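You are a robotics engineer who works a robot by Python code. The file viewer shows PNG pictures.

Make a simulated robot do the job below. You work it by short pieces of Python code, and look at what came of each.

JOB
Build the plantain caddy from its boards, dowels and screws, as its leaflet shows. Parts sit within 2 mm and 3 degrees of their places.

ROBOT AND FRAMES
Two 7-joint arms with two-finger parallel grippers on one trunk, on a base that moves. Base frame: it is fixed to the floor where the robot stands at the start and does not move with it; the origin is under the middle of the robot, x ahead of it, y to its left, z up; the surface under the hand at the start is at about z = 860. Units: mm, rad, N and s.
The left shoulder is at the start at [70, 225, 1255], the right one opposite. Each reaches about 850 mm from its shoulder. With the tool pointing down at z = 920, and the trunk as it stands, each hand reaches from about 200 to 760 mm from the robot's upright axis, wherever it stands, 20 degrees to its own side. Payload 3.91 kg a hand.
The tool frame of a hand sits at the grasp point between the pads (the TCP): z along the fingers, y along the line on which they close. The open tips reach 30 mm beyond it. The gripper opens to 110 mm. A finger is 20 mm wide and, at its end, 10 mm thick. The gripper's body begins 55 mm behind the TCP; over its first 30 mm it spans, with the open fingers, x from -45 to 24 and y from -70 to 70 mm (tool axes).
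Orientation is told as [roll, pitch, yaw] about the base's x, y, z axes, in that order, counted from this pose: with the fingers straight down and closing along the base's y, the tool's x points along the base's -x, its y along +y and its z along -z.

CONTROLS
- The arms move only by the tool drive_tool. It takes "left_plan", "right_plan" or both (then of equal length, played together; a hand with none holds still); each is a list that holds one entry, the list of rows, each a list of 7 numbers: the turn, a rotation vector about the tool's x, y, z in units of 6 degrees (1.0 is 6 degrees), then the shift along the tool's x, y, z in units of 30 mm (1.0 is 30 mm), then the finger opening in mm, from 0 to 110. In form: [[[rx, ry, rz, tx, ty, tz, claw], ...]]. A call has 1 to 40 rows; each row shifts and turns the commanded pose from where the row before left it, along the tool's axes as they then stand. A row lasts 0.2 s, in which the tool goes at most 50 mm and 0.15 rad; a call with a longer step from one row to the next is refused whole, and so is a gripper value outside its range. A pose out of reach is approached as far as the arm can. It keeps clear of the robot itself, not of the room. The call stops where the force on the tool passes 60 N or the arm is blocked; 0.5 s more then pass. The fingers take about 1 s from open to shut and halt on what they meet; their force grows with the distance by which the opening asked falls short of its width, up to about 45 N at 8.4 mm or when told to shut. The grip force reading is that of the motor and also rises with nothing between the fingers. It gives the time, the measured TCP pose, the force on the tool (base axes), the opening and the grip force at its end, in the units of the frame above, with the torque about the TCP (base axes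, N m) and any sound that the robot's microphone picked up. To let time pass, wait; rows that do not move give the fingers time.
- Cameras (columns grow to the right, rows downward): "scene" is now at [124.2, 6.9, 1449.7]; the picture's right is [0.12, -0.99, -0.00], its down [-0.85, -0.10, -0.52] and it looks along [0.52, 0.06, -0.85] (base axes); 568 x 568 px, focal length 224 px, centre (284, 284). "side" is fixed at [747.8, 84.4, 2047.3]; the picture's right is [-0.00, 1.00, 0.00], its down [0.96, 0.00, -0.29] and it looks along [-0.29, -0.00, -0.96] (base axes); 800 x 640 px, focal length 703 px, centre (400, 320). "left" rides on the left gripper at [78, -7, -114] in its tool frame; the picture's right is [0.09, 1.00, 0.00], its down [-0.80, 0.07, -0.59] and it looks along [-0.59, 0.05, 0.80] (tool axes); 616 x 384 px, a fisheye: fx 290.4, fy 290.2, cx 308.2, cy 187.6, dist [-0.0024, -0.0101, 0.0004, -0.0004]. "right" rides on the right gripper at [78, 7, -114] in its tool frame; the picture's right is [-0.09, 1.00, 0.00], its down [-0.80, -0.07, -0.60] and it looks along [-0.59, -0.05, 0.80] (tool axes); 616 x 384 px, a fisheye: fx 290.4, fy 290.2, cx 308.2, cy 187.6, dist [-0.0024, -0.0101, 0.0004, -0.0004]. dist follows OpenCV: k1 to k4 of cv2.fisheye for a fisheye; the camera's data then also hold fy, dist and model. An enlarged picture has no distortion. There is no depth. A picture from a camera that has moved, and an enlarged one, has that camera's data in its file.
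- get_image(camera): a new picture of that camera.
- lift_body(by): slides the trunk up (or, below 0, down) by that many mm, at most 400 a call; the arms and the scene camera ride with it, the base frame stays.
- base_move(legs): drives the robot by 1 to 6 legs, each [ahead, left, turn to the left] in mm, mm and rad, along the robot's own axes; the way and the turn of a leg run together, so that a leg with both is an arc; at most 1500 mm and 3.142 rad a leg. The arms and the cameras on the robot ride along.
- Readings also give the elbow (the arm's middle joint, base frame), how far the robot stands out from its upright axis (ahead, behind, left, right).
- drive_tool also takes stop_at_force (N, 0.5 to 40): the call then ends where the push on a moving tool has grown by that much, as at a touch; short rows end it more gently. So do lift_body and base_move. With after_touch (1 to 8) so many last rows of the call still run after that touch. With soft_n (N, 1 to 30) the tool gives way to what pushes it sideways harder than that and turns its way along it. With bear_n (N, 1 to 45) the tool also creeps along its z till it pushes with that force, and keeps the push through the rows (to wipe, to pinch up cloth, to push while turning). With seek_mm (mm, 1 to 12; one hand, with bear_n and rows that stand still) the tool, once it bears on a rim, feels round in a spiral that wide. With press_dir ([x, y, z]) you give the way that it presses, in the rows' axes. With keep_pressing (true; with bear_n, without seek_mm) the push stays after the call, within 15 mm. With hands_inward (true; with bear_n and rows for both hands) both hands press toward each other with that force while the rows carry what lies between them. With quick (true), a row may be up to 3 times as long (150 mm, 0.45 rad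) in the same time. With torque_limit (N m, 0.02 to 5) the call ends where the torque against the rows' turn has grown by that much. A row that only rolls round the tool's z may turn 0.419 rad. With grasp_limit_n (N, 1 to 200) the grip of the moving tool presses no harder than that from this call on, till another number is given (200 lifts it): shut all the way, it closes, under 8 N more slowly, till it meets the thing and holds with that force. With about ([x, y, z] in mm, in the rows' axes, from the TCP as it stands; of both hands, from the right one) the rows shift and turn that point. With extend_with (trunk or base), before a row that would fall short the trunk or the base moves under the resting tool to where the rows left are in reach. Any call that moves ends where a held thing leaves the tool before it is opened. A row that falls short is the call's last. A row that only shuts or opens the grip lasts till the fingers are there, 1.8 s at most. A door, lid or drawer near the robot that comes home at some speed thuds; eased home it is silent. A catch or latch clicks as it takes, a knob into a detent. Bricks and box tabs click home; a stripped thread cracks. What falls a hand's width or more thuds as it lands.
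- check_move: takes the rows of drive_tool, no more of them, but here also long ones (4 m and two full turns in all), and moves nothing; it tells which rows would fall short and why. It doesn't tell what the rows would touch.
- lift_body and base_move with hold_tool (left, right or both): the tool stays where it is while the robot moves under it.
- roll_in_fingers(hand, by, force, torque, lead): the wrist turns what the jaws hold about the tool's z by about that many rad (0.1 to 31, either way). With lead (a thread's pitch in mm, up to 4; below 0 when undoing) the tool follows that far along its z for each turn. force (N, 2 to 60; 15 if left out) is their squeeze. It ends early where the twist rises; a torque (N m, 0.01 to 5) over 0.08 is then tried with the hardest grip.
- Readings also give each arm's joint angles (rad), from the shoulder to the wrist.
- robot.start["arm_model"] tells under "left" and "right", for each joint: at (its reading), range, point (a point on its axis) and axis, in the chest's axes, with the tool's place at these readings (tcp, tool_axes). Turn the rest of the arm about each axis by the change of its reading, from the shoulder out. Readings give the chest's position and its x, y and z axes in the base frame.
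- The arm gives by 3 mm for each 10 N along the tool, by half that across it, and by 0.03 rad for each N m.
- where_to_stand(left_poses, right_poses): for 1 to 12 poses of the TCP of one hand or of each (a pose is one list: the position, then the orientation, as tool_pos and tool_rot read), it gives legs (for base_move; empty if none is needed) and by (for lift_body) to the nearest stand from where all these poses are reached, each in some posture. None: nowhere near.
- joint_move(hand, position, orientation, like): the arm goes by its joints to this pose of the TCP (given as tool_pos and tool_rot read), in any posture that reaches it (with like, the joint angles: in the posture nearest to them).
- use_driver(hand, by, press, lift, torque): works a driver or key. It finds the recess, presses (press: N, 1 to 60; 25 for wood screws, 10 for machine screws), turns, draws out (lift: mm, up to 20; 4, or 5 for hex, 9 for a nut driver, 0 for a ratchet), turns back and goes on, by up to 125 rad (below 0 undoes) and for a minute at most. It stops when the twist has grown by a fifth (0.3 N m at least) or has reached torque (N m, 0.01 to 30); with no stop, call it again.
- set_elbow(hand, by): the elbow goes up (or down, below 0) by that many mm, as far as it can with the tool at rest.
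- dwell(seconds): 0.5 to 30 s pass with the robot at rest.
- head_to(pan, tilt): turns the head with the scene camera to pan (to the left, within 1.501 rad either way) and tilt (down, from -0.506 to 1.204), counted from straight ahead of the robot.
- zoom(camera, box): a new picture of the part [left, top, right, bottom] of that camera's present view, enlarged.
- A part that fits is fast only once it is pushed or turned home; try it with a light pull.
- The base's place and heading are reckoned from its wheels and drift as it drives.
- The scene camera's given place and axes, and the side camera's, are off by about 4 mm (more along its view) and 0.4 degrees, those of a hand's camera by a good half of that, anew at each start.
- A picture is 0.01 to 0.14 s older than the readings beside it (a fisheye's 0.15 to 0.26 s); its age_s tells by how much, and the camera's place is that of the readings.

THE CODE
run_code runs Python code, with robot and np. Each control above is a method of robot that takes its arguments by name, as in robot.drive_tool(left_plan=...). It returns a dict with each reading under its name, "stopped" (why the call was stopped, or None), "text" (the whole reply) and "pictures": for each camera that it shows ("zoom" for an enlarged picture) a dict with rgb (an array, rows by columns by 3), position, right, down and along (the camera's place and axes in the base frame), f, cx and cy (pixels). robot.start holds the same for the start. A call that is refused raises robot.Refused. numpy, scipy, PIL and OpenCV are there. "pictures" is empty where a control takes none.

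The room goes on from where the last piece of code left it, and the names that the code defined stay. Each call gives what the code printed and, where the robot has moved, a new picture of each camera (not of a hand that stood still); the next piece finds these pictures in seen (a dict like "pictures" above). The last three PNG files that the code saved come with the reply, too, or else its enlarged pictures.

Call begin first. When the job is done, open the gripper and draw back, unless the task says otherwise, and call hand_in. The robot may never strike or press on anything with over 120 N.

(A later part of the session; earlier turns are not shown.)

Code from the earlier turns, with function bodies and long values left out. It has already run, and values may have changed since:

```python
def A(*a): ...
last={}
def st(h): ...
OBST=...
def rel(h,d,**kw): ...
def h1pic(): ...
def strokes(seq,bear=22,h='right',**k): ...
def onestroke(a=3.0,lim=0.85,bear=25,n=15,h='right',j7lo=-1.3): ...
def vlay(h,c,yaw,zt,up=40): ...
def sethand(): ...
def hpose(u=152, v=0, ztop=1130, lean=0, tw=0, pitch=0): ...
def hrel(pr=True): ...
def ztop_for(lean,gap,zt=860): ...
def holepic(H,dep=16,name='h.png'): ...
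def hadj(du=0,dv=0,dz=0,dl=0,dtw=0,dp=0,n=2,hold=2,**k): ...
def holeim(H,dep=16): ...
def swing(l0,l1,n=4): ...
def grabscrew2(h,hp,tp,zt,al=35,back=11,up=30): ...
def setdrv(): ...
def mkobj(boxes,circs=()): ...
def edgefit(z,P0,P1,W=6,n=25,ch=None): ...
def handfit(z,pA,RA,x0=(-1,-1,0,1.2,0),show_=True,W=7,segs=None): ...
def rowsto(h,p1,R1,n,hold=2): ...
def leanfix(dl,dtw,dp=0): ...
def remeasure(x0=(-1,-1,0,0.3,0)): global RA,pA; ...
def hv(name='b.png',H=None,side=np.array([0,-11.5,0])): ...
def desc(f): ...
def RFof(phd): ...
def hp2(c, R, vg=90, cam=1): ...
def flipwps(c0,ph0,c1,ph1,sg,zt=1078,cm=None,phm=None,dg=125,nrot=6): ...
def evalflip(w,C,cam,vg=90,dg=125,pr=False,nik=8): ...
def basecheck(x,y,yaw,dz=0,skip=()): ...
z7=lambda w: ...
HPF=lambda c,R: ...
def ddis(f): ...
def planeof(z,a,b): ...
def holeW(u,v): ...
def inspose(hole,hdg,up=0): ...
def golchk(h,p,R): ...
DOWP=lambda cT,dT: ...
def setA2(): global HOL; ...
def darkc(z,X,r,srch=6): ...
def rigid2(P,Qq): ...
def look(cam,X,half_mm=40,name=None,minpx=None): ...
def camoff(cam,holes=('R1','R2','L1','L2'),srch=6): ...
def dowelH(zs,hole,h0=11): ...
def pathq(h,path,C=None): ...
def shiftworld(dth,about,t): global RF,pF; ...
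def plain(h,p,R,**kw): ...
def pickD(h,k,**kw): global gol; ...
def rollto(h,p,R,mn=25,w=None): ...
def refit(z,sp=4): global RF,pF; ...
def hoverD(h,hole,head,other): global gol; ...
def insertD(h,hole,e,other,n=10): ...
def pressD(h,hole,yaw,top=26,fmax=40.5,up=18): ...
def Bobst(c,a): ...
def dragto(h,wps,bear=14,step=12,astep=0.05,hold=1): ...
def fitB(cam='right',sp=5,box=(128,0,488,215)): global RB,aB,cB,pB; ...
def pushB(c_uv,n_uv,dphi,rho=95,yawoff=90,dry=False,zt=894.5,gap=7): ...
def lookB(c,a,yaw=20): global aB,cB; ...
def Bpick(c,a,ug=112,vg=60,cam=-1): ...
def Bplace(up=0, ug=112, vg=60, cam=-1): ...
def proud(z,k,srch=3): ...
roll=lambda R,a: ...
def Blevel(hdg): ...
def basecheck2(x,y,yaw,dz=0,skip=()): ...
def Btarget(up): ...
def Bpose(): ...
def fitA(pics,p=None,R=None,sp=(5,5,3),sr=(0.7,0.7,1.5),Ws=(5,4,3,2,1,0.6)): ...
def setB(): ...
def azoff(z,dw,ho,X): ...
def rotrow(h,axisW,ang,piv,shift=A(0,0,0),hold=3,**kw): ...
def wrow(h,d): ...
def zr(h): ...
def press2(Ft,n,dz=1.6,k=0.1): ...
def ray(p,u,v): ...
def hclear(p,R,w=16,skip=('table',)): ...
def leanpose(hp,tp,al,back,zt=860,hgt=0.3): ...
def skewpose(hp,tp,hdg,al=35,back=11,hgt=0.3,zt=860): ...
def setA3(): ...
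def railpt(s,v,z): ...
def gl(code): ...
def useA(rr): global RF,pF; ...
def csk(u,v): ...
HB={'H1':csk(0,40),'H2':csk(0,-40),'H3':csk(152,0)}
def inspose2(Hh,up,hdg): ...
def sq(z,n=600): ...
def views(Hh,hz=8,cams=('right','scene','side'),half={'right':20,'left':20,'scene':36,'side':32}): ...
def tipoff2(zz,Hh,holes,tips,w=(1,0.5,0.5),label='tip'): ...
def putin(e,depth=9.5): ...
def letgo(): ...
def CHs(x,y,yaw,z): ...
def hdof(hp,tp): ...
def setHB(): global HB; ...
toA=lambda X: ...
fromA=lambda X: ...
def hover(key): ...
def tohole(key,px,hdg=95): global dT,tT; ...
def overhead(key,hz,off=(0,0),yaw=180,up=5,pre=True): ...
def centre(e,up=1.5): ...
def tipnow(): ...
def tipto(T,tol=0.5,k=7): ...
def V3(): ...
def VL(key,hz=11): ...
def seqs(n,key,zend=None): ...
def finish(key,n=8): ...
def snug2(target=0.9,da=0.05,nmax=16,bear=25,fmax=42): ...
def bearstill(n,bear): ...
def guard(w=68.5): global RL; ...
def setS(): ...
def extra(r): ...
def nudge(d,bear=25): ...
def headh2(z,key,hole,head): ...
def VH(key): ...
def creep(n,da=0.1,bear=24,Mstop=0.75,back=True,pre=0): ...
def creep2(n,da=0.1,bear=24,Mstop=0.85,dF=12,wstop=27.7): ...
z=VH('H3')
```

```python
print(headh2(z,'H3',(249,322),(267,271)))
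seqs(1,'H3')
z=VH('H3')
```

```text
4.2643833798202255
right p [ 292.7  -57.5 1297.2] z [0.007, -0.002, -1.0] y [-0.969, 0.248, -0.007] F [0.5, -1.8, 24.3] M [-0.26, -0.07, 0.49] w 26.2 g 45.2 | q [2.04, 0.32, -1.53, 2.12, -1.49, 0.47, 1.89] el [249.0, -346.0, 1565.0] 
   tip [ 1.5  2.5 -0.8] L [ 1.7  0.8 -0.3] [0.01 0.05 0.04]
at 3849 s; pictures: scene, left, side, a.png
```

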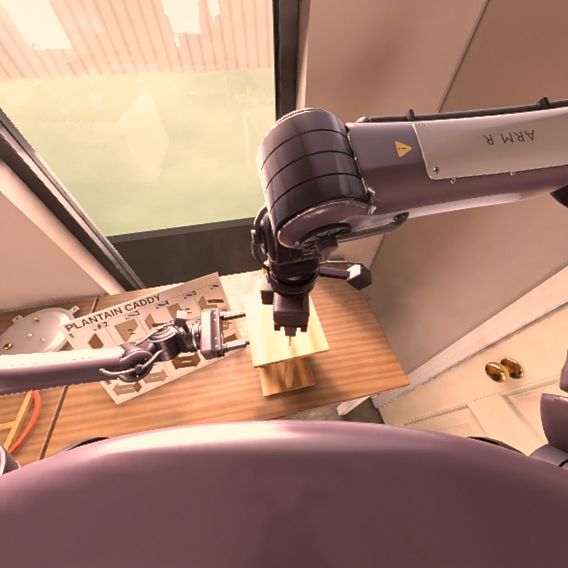

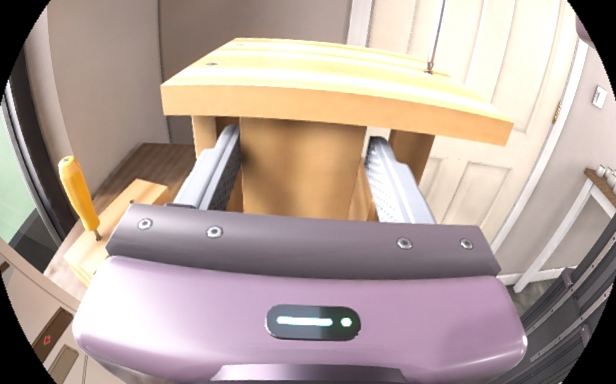

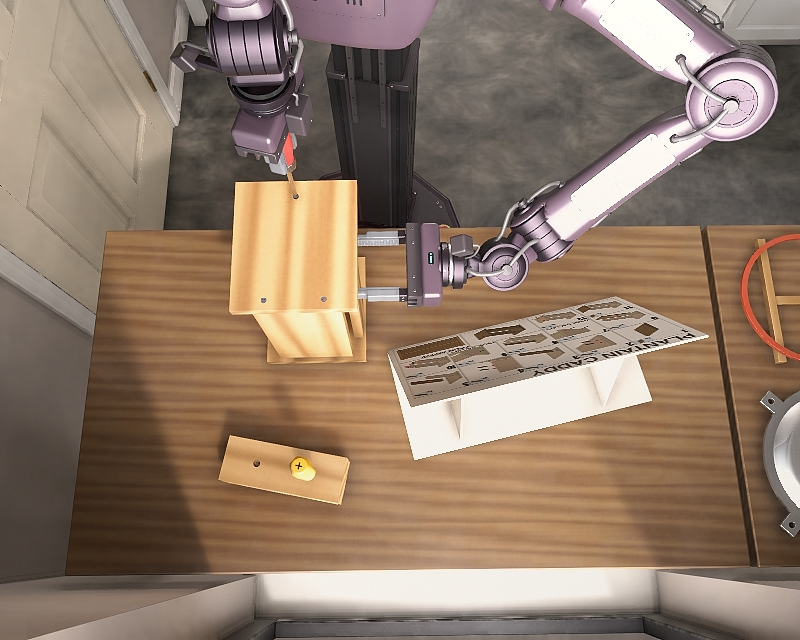

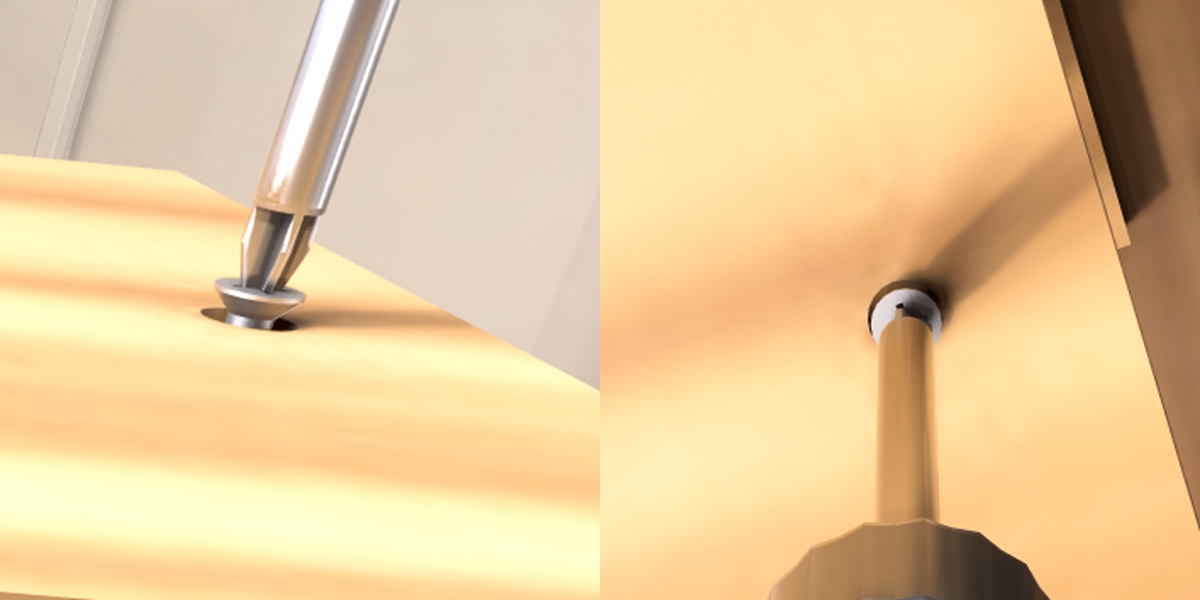

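```python
print(headh2(z,'H3',(249,319),(260,290)))
onestroke(3.0,lim=0.75,j7lo=-1.15)
z=VH('H3'); st('left')
```

```text
2.448082991715986
right p [ 294.1  -58.3 1295.9] z [0.004, -0.005, -1.0] y [-0.98, 0.199, -0.005] F [-0.2, -0.5, 23.7] M [-0.19, -0.06, 0.49] w 26.2 g 44.9 | q [2.04, 0.31, -1.53, 2.12, -1.49, 0.47, 1.84] el [246.0, -347.0, 1566.0] 
left p [ 381.65   43.23 1122.95] z [0.034, -0.999, -0.001] y [-0.999, -0.034, -0.001] F [1.9, -1.4, -0.5] M [0.02, 0.04, 0.06] w 69.1 g 1.3 | q [1.1, 1.18, -2.1, 1.89, 0.51, 0.7, -2.16] el [252.0, 464.0, 1366.0]
at 3855 s; pictures: scene, side, a.png
```

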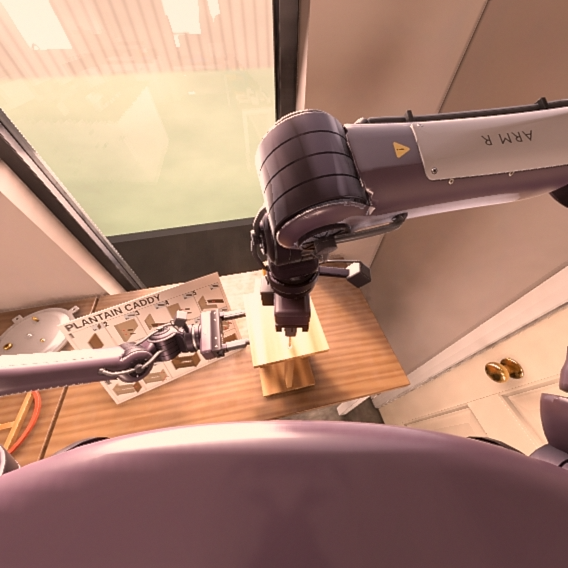

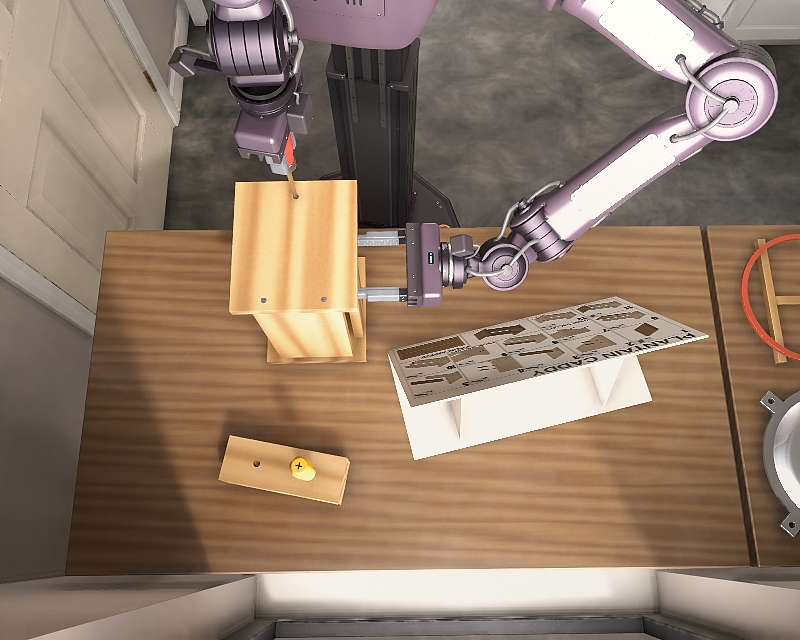

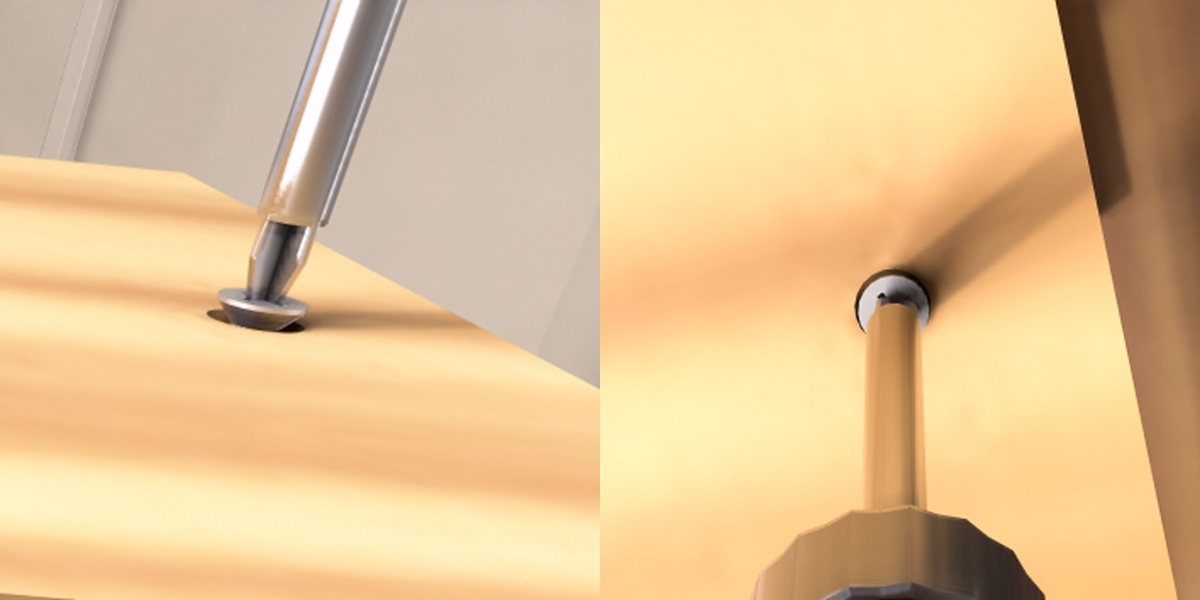

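```python
print(headh2(z,'H3',(256,321),(263,301)))
onestroke(3.0,lim=0.75,j7lo=-1.15)
z=VH('H3'); st('left')
```

```text
1.6840757453728397
right p [ 293.2  -57.4 1295.2] z [0.003, -0.009, -1.0] y [-0.979, 0.204, -0.005] F [0.0, -1.9, 23.9] M [-0.35, -0.03, 0.53] w 26.3 g 44.9 | q [2.04, 0.31, -1.53, 2.12, -1.49, 0.47, 1.85] el [246.0, -343.0, 1564.0] 
left p [ 381.77   43.21 1123.02] z [0.037, -0.999, -0.0] y [-0.999, -0.037, -0.001] F [1.2, 0.0, 0.6] M [0.0, 0.01, 0.04] w 69.1 g 0.2 | q [1.1, 1.18, -2.1, 1.89, 0.51, 0.7, -2.16] el [252.0, 465.0, 1364.0]
at 3862 s; pictures: scene, side, a.png
```

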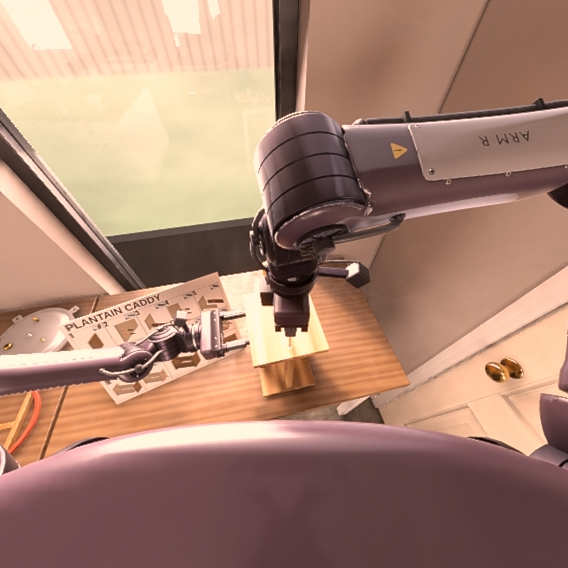

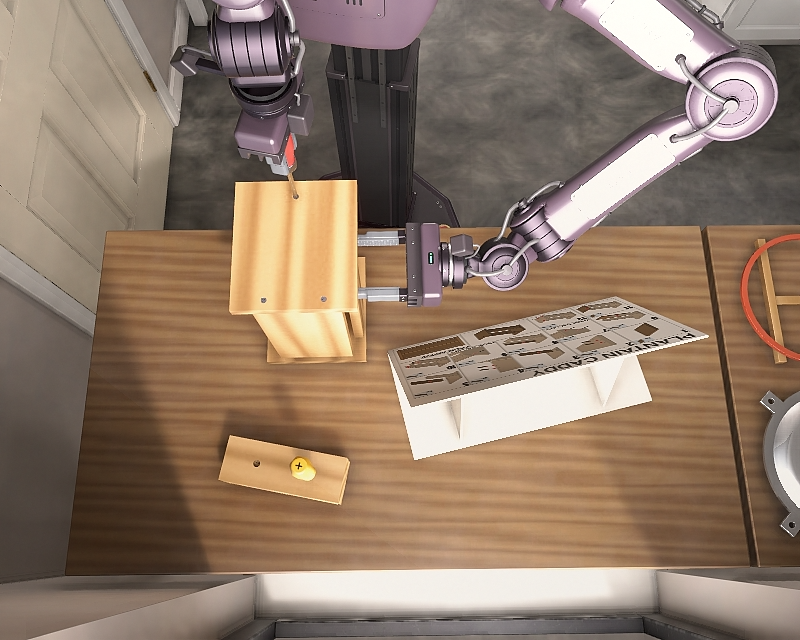

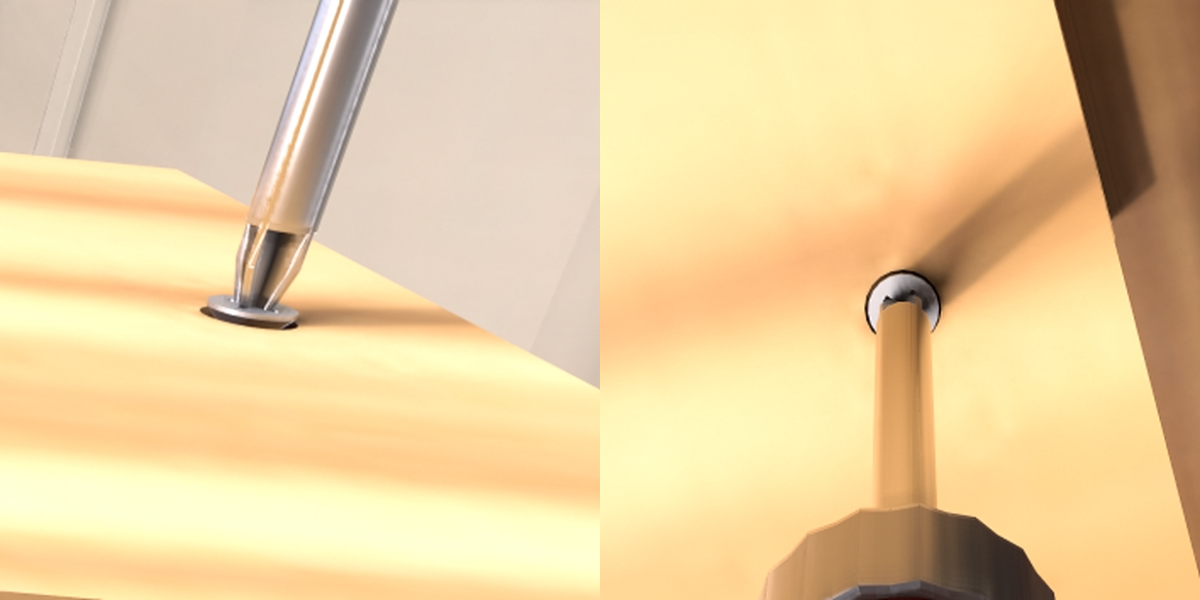

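```python
print(headh2(z,'H3',(249,317),(253,307)))
nudge(A(0,-0.5,0))
onestroke(1.6,lim=0.72,j7lo=-1.15,n=10)
z=VH('H3'); st('left')
```

```text
0.8505593025322162
F [-0.2 -1.3 23.6] M [-0.19 -0.01  0.49] L [ 1.5  0.1 -0.6]
right p [ 293.6  -57.6 1294.6] z [0.002, -0.002, -1.0] y [-0.37, -0.929, 0.001] F [0.6, -1.0, 23.5] M [-0.19, -0.03, 0.54] w 26.3 g 45.3 | q [2.04, 0.32, -1.53, 2.13, -1.49, 0.47, 0.45] el [247.0, -347.0, 1566.0] 
left p [ 381.66   43.31 1123.02] z [0.035, -0.999, -0.0] y [-0.999, -0.035, -0.001] F [1.9, -0.1, 0.8] M [0.04, 0.01, 0.04] w 69.1 g 0.2 | q [1.1, 1.18, -2.1, 1.89, 0.51, 0.7, -2.16] el [252.0, 465.0, 1364.0]
at 3868 s; pictures: scene, right, left, side, a.png
```

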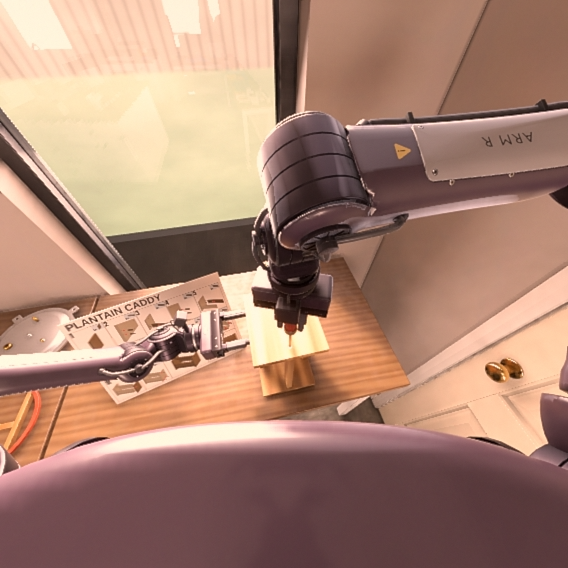

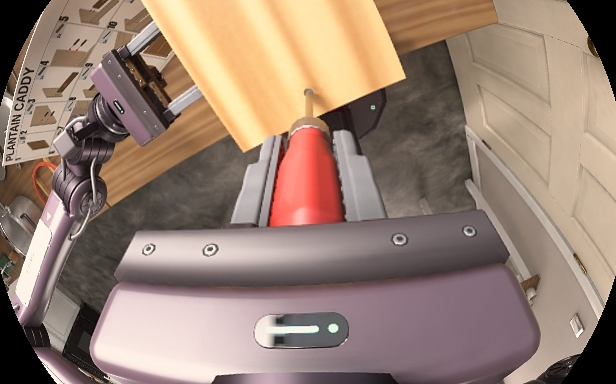

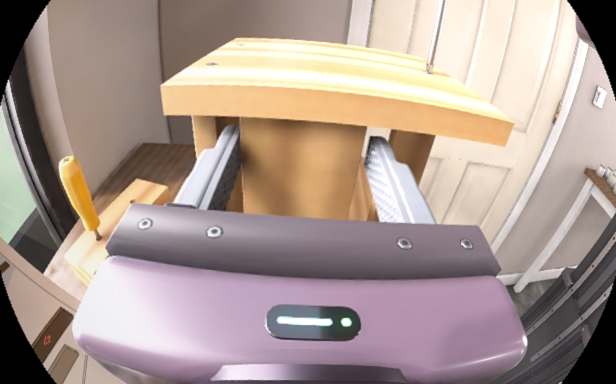

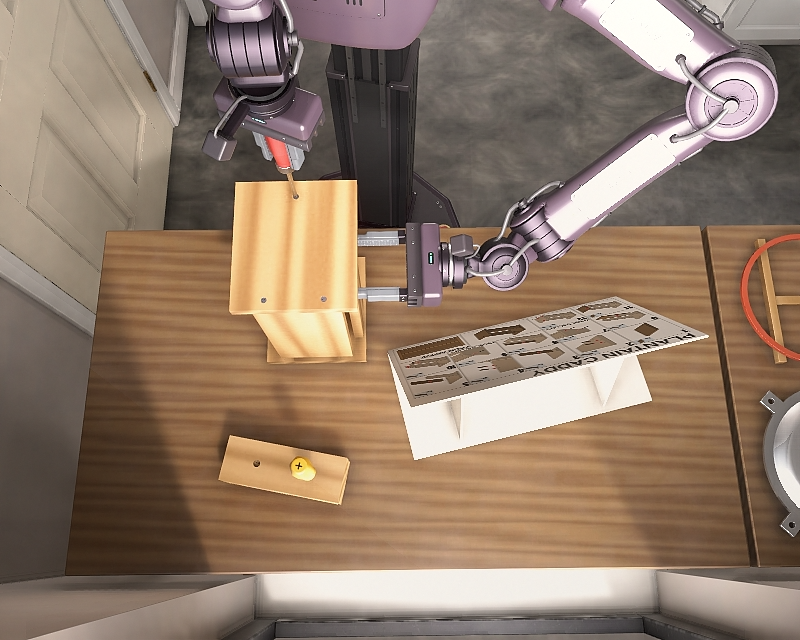

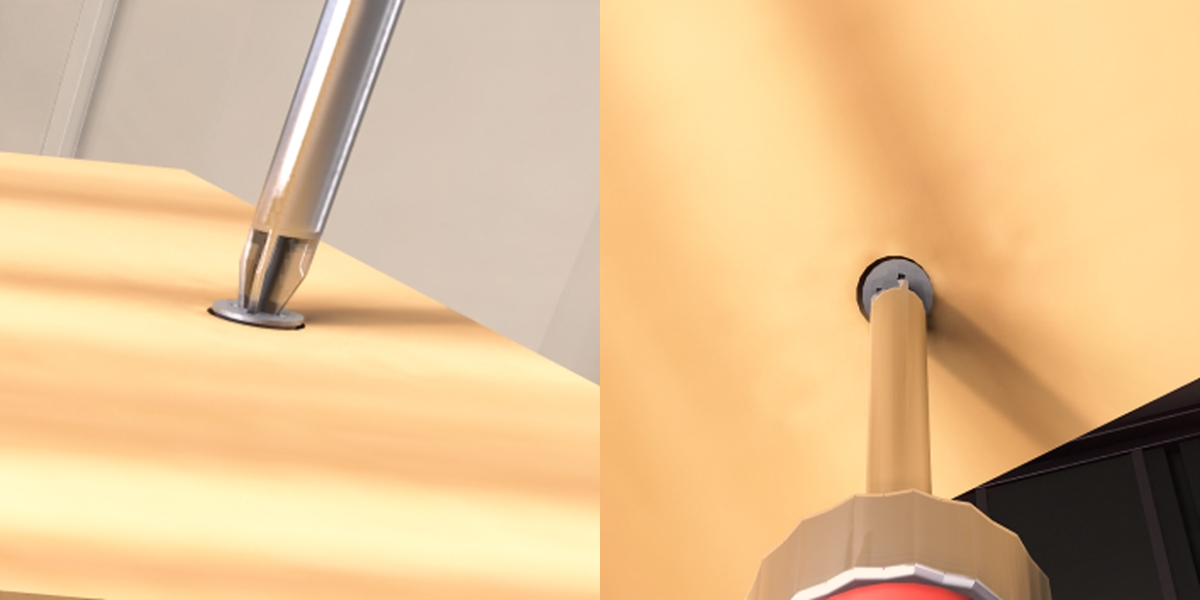

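```python
print(headh2(z,'H3',(256,317),(258,311.5)))
res=creep(20,pre=1.2)
print(res)
z=VH('H3'); st('left'); st('right')
```

```text
0.46570849809760007
pre -0.29 0.55 [-0.2 -1.1 24.8]
-0.2 M 0.51 F [ 0.6 -0.3 21.5] w 26.3 L [ 0.9 -1.2 -0.2] 0.02
-0.1 M 0.53 F [-0.2 -1.3 23.7] w 26.3 L [ 0.8 -0.7 -0.5] 0.01
0.0 M 0.55 F [ 0.6 -1.7 23. ] w 26.3 L [2.5 0.  0.6] 0.02
0.1 M 0.55 F [-0.4 -0.6 24.3] w 26.3 L [ 2.3 -0.2 -0.4] 0.05
0.2 M 0.58 F [ 1.3 -0.9 24.6] w 26.3 L [1.1 0.5 0.3] 0.02
0.3 M 0.57 F [ 1.6 -0.9 22.5] w 26.3 L [ 0.9 -0.3  0. ] 0.01
0.4 M 0.55 F [ 0.2 -1.1 24.4] w 26.3 L [ 1.3 -0.3  0.5] 0.01
0.5 M 0.49 F [-0.2 -0.7 24. ] w 26.3 L [ 1.  -0.6  0.5] 0.06
0.6 M 0.58 F [ 0.5 -1.1 19.1] w 26.3 L [0.5 0.  0. ] 0.02
0.7 M 0.55 F [ 0.2 -0.4 25.7] w 26.3 L [ 1.8 -0.5 -0.9] 0.07
0.8 M 0.54 F [ 1.7 -1.6 24. ] w 26.3 L [ 1.6  0.4 -0.3] 0.05
0.9 M 0.58 F [ 1.2 -0.7 23.8] w 26.3 L [ 0.7 -1.   0.3] 0.03
1.0 M 0.08 F [ 1.5 -0.2 20.5] w 26.3 L [ 1.6  0.4 -0.4] 0.05
True
left p [ 381.72   43.32 1122.96] z [0.035, -0.999, -0.001] y [-0.999, -0.035, -0.001] F [1.6, 0.4, -0.4] M [0.02, 0.0, 0.05] w 69.1 g 0.3 | q [1.1, 1.17, -2.1, 1.89, 0.51, 0.7, -2.16] el [256.0, 462.0, 1365.0] 
right p [ 293.27  -57.78 1293.98] z [0.004, -0.003, -1.0] y [-0.796, -0.606, -0.001] F [1.5, -0.2, 20.5] M [-0.1, -0.06, 0.08] w 26.3 g 44.6 | q [2.03, 0.31, -1.53, 2.12, -1.49, 0.46, 1.0] el [248.0, -345.0, 1564.0]
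at 3885 s; pictures: scene, right, side, a.png
```

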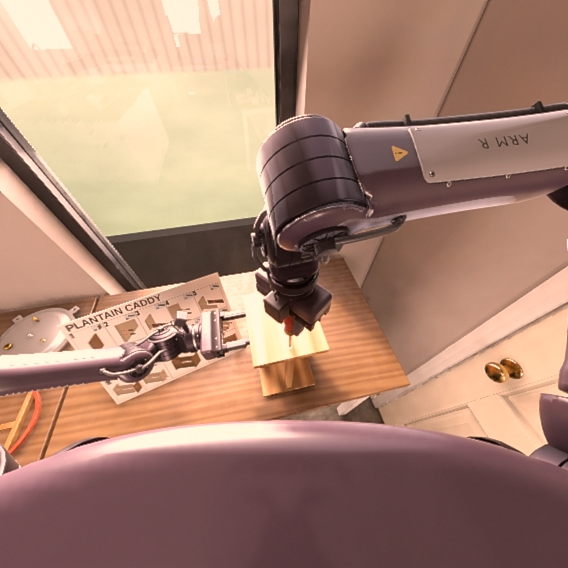

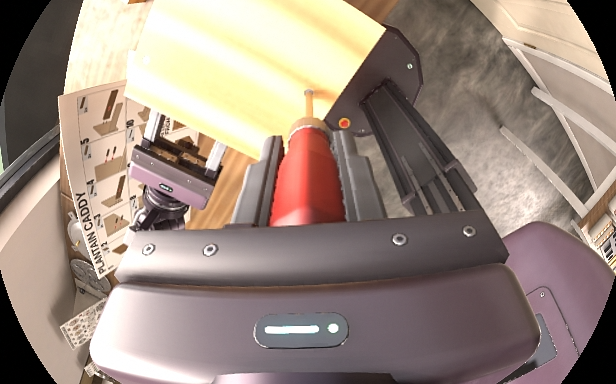

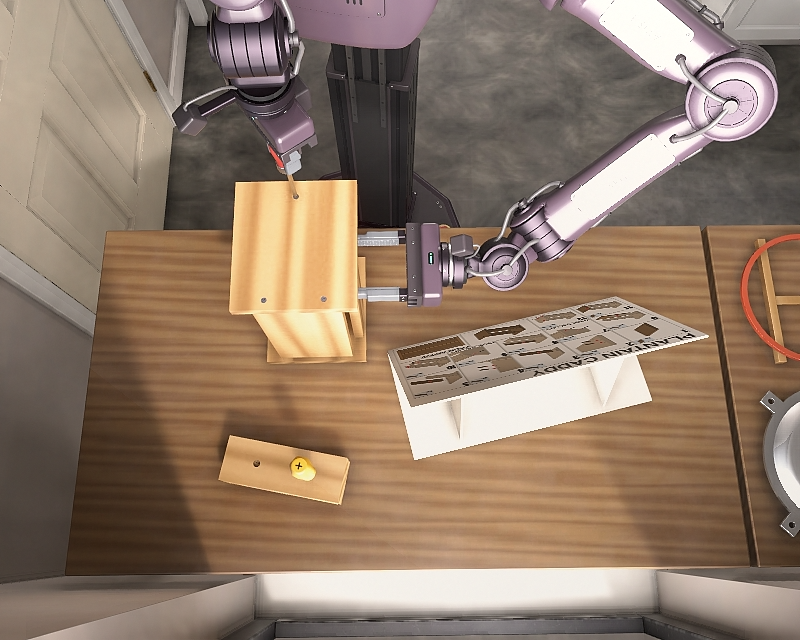

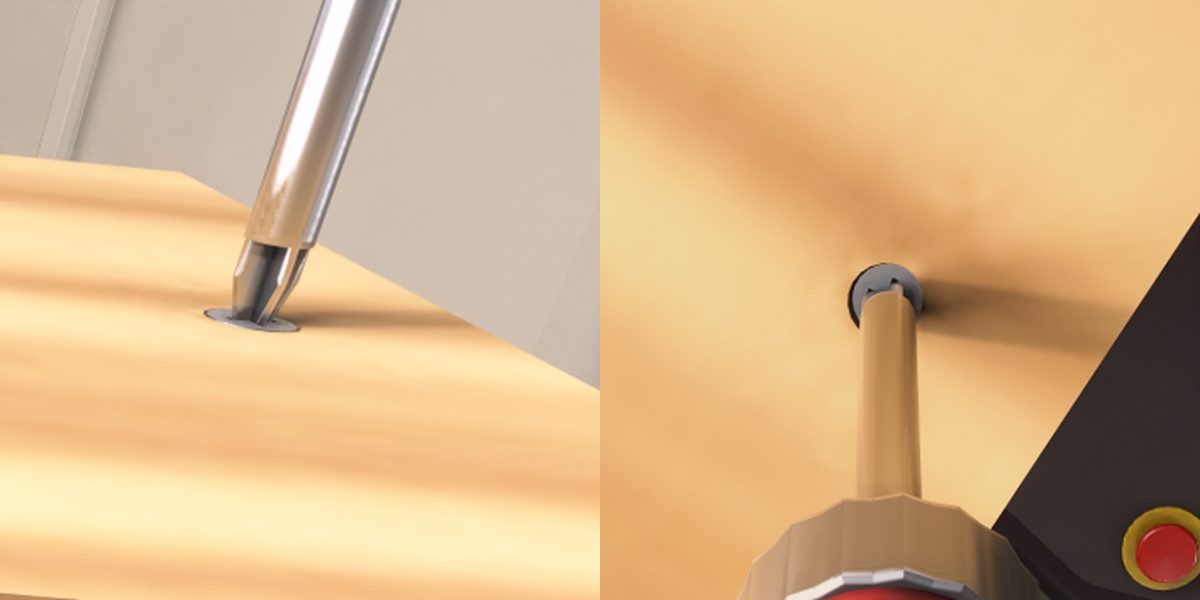

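```python
res=creep2(5)
print(res)
z=VH('H3'); st('left'); st('right')
```

```text
1.09 M 0.62 F [-0.2 -1.3 24.2] w 26.3 L [ 2.8  0.5 -0.4] 0.07
1.2 M 0.6 F [ 0.4 -0.8 21.6] w 26.3 L [ 1.6 -0.7 -0.3] 0.03
1.3 M 0.61 F [ 1.1 -0.8 25. ] w 26.3 L [ 0.4 -1.1 -0.6] -0.02
1.39 M 0.64 F [ 1.  -0.8 20.3] w 26.3 L [0.9 0.9 0.5] 0.02
1.5 M 0.67 F [ 0.4 -1.8 24.1] w 26.3 L [0.6 1.4 0.4] 0.02
False
left p [ 381.67   43.27 1123.01] z [0.034, -0.999, -0.001] y [-0.999, -0.034, -0.001] F [0.6, 1.4, 0.4] M [0.01, 0.01, 0.02] w 69.1 g 0.8 | q [1.1, 1.18, -2.1, 1.89, 0.51, 0.7, -2.16] el [255.0, 462.0, 1364.0] 
right p [ 293.35  -57.44 1294.85] z [0.006, -0.004, -1.0] y [-0.988, -0.151, -0.005] F [0.4, -1.8, 24.1] M [-0.14, -0.08, 0.67] w 26.3 g 44.7 | q [2.04, 0.31, -1.54, 2.13, -1.48, 0.47, 1.5] el [247.0, -343.0, 1565.0]
at 3889 s; pictures: scene, right, side, a.png
```

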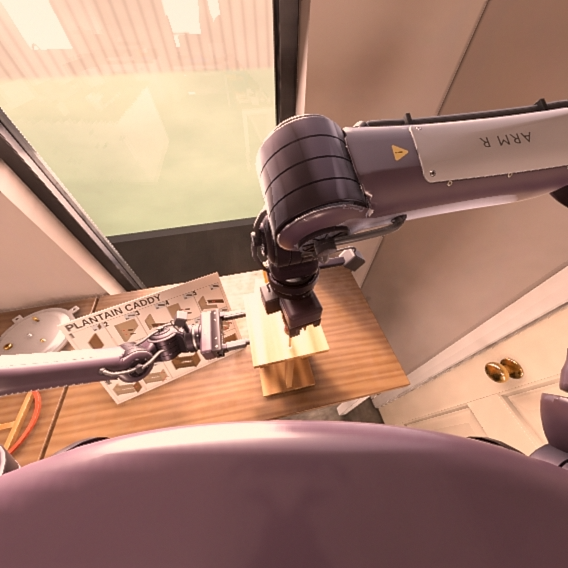

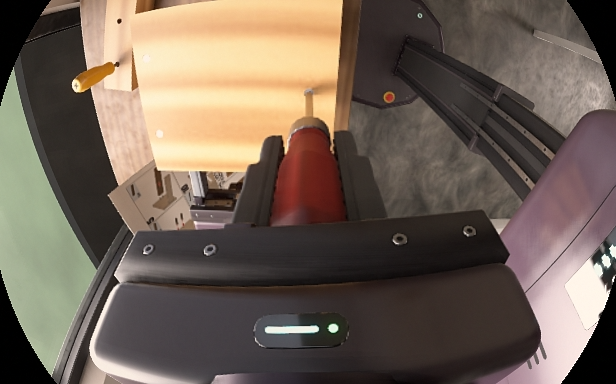

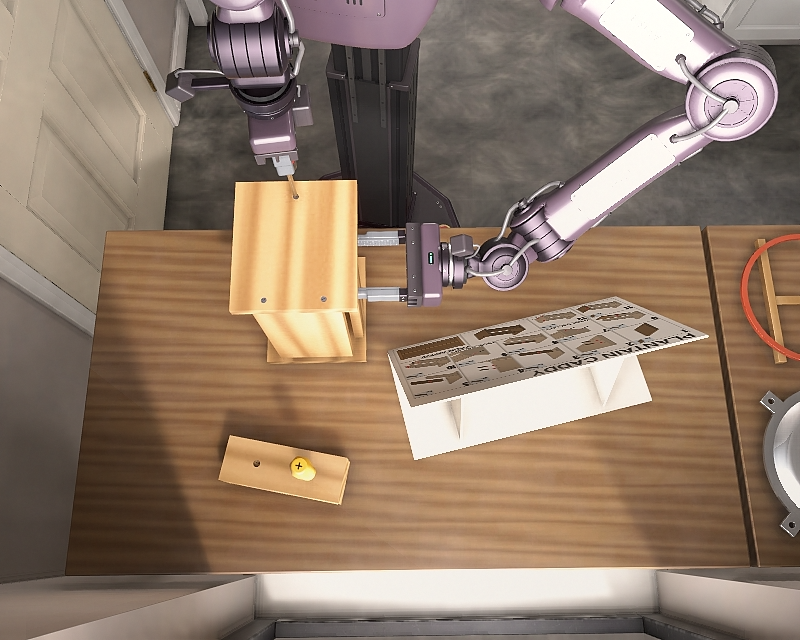

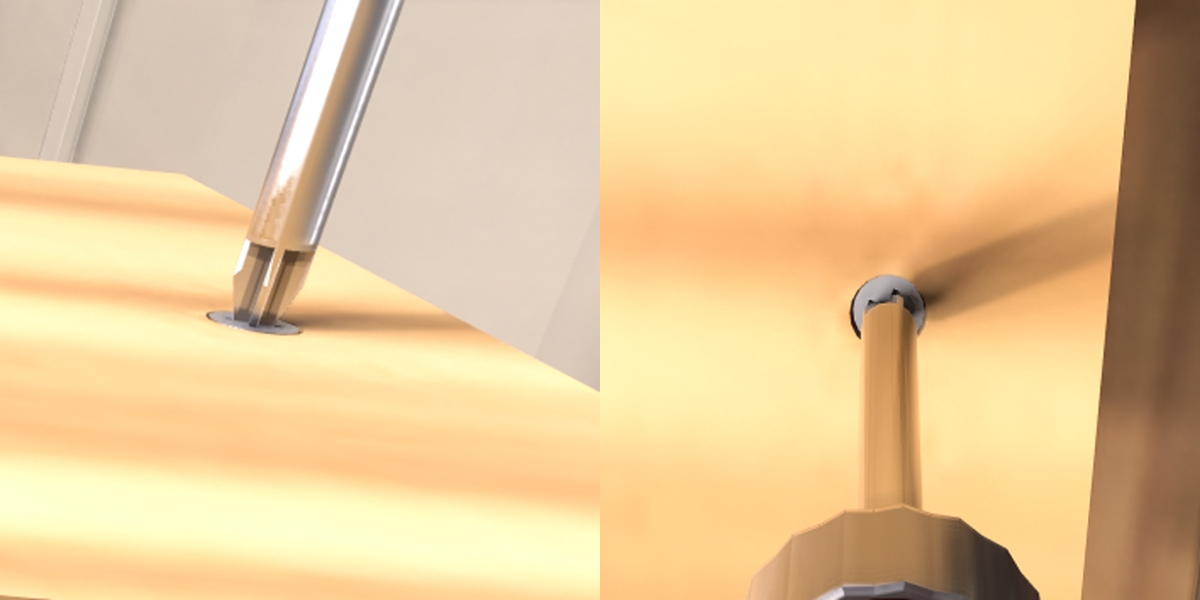

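```python
res=creep2(5)
print(res, last.get('heard'))
z=VH('H3'); st('left'); st('right')
```

```text
1.6 M 0.72 F [ 1.2 -1.1 21.2] w 26.3 L [ 1.4 -0.5  0.3] 0.01
1.7 M 0.68 F [ 0.5 -1.  23. ] w 26.3 L [-0.2  0.1  0.5] 0.01
1.79 M 0.64 F [ 0.3 -1.1 24. ] w 26.3 L [ 1.4  0.5 -0.2] 0.03
1.89 M 0.77 F [ 1.  -1.1 24.4] w 26.3 L [ 1.5 -0.2  0. ] 0.01
1.99 M 0.5 F [ 1.5  0.2 15.6] w 26.3 L [0.6 0.6 0.1] 0.0
False thud
left p [ 381.75   43.31 1122.96] z [0.036, -0.999, -0.0] y [-0.999, -0.036, -0.001] F [0.6, 0.6, 0.1] M [-0.02, 0.01, 0.0] w 69.1 g 0.6 | q [1.1, 1.18, -2.1, 1.89, 0.51, 0.7, -2.16] el [252.0, 461.0, 1365.0] 
right p [ 293.1   -57.21 1294.36] z [0.005, -0.003, -1.0] y [-0.941, 0.338, -0.006] F [1.5, 0.2, 15.6] M [0.0, -0.26, 0.5] w 26.3 g 45.0 | q [2.04, 0.32, -1.53, 2.13, -1.49, 0.47, 1.99] el [249.0, -345.0, 1564.0]
at 3894 s; pictures: scene, right, left, side, a.png
```

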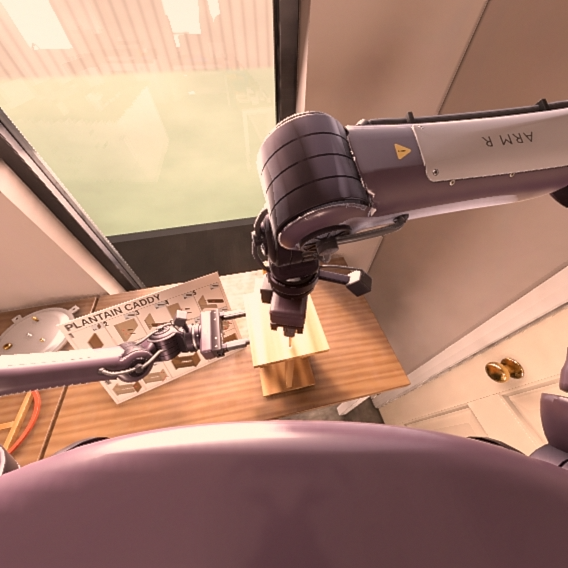

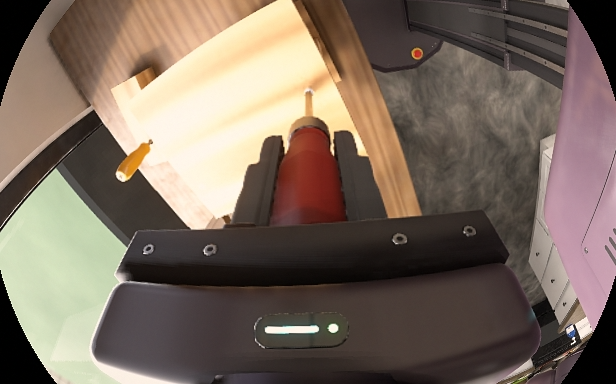

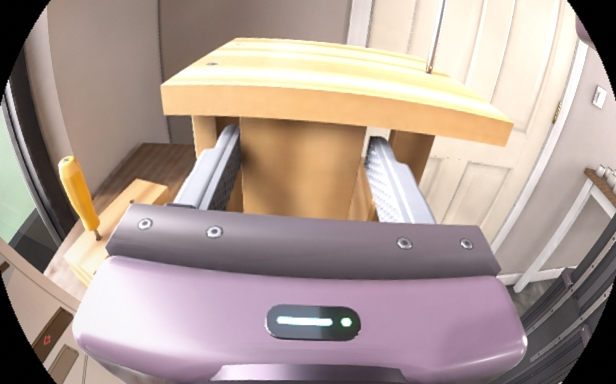

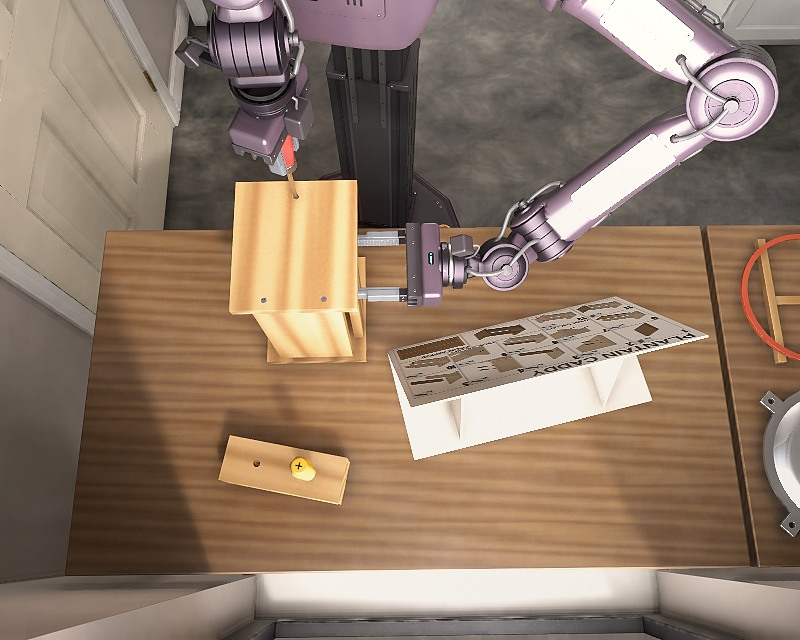

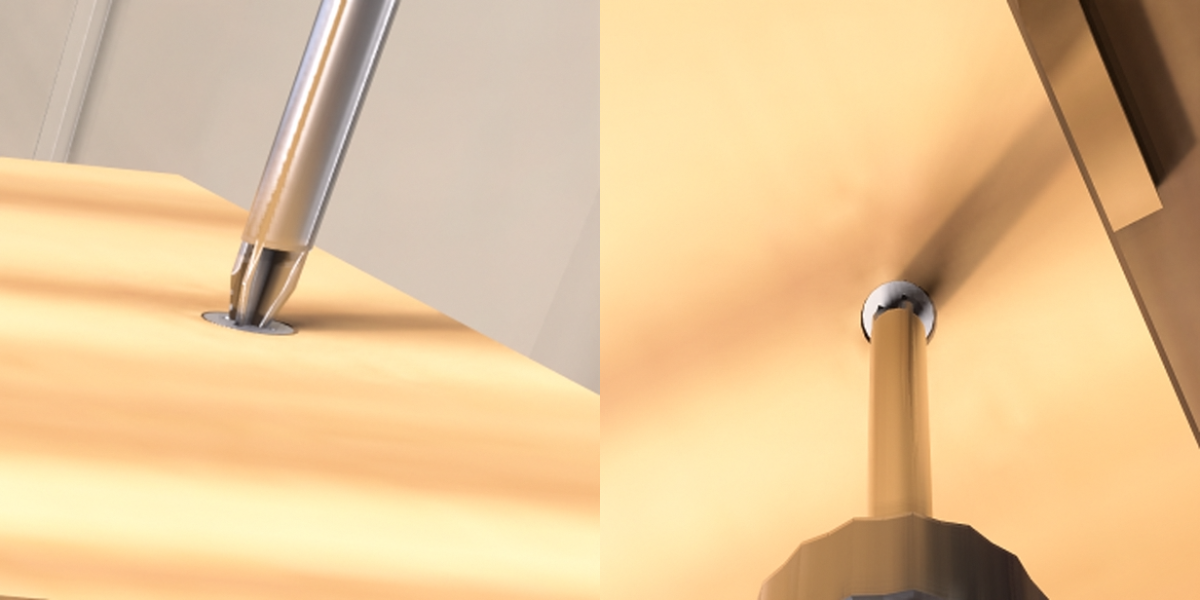

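```python
print(last['text'][:900])
strokes([(-0.15,1),(0,2)],bear=4)
r=rel('right',A(0,0,14),n=3,hold=1,check=False)
print('heard' in r, r.get('heard'))
z=VH('H3'); st('left')
```

```text
clock: 3893.6
left_tool_pos: [382.1, 44.1, 1123.0]
left_tool_rot: [-1.253, 1.569, 0.353]
left_force: [0.6, 0.6, 0.1]
left_moment: [-0.02, 0.01, 0.0]
left_gripper_width: 69.1
left_grasp_force: 0.6
left_joint angles: [1.103, 1.178, -2.105, 1.894, 0.506, 0.7, -2.161]
left_elbow: [252.1, 461.4, 1364.8]
right_tool_pos: [294.0, -57.1, 1294.1]
right_tool_rot: [-0.005, 0.001, 1.225]
right_force: [1.5, 0.2, 15.6]
right_moment: [0.0, -0.26, 0.5]
right_gripper_width: 26.3
right_grasp_force: 45.0
right_joint angles: [2.039, 0.318, -1.529, 2.126, -1.489, 0.466, 1.993]
right_elbow: [248.7, -345.3, 1563.9]
right joints allow a turn about the tool's z of: [0.873, -5.236]
trunk travel left (down, up): [-928.0, 12.0]
robot x, y, heading: [-21.9, 10.3, -0.187]
stands out: [439.0, 265.0, 572.0, 357.0]
chest position: [-16.0, 11.0, 1431.9]
chest axes: [[0.9819, -0.1894, -0.0023], [0.1894, 0.9819, -0.0013], [
right p [ 293.7  -57.7 1294.4] z [0.005, 0.003, -1.0] y [-0.976, 0.219, -0.004] F [0.5, 1.1, 4.0] M [0.0, -0.1, 0.03] w 26.8 g 44.9 | q [2.04, 0.32, -1.53, 2.13, -1.48, 0.47, 1.87] el [246.0, -350.0, 1561.0] 
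right p [ 292.9  -58.2 1306.4] z [0.001, -0.0, -1.0] y [-0.976, 0.218, -0.001] F [-0.2, 0.3, -0.6] M [-0.01, 0.03, -0.02] w 27.0 g 45.1 | q [2.14, 0.33, -1.58, 2.13, -1.42, 0.55, 1.87] el [231.0, -346.0, 1588.0] 
False None
left p [ 382.14   43.38 1122.84] z [0.035, -0.999, -0.001] y [-0.999, -0.035, -0.002] F [-0.2, 0.2, 0.5] M [0.02, -0.02, -0.01] w 68.8 g 0.1 | q [1.1, 1.18, -2.11, 1.9, 0.5, 0.7, -2.16] el [250.0, 462.0, 1364.0]
at 3895 s; pictures: scene, right, left, side, a.png
```

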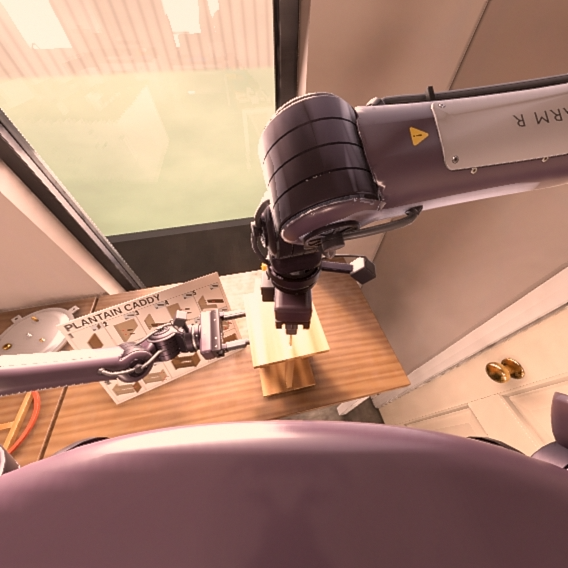

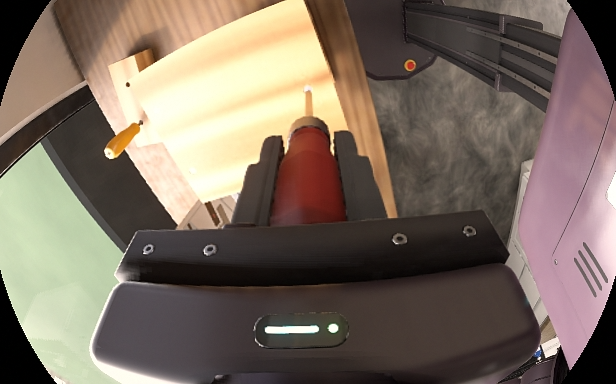

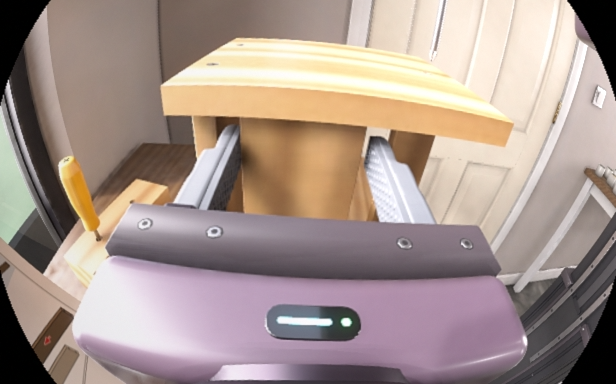

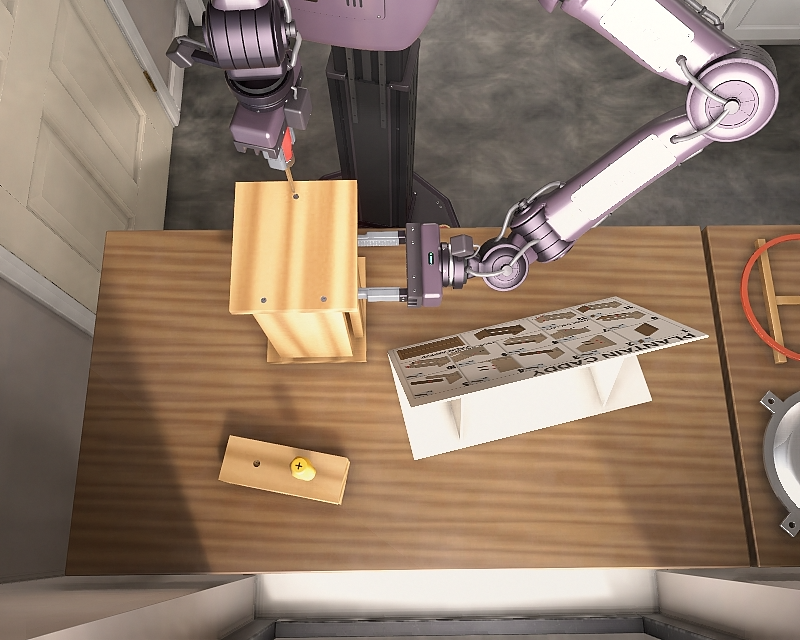

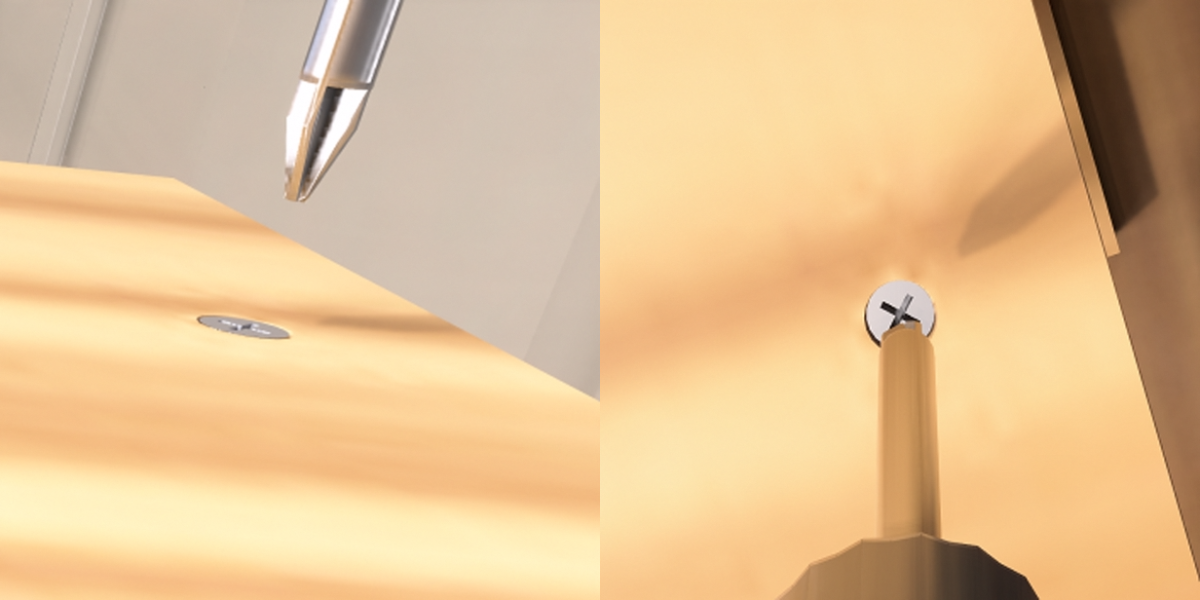

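```python
OBST.pop('s3',None)
r=rel('right',A(0,0,30),n=3,hold=1,check=False)
ims=[]
for k in ('H1','H2','H3'):
    zk=look('left',HB[k],12); ims.append(sq(zk['rgb']) if False else zk['rgb'])
from PIL import Image
W_=Image.new('RGB',(1800,600))
for i,im in enumerate(ims):
    I_=Image.fromarray(im); w_,h_=I_.size; s_=min(w_,h_); I_=I_.crop(((w_-s_)//2,(h_-s_)//2,(w_+s_)//2,(h_+s_)//2)).resize((600,600),Image.LANCZOS); W_.paste(I_,(600*i,0))
W_.save('a.png')
```

```text
right p [ 292.6  -58.2 1337.9] z [0.001, -0.0, -1.0] y [-0.976, 0.218, -0.001] F [0.2, -0.4, -1.3] M [-0.02, 0.0, 0.02] w 27.0 g 44.9 | q [2.28, 0.34, -1.62, 2.11, -1.36, 0.66, 1.86] el [210.0, -346.0, 1621.0]
at 3897 s; pictures: scene, right, side, a.png
```

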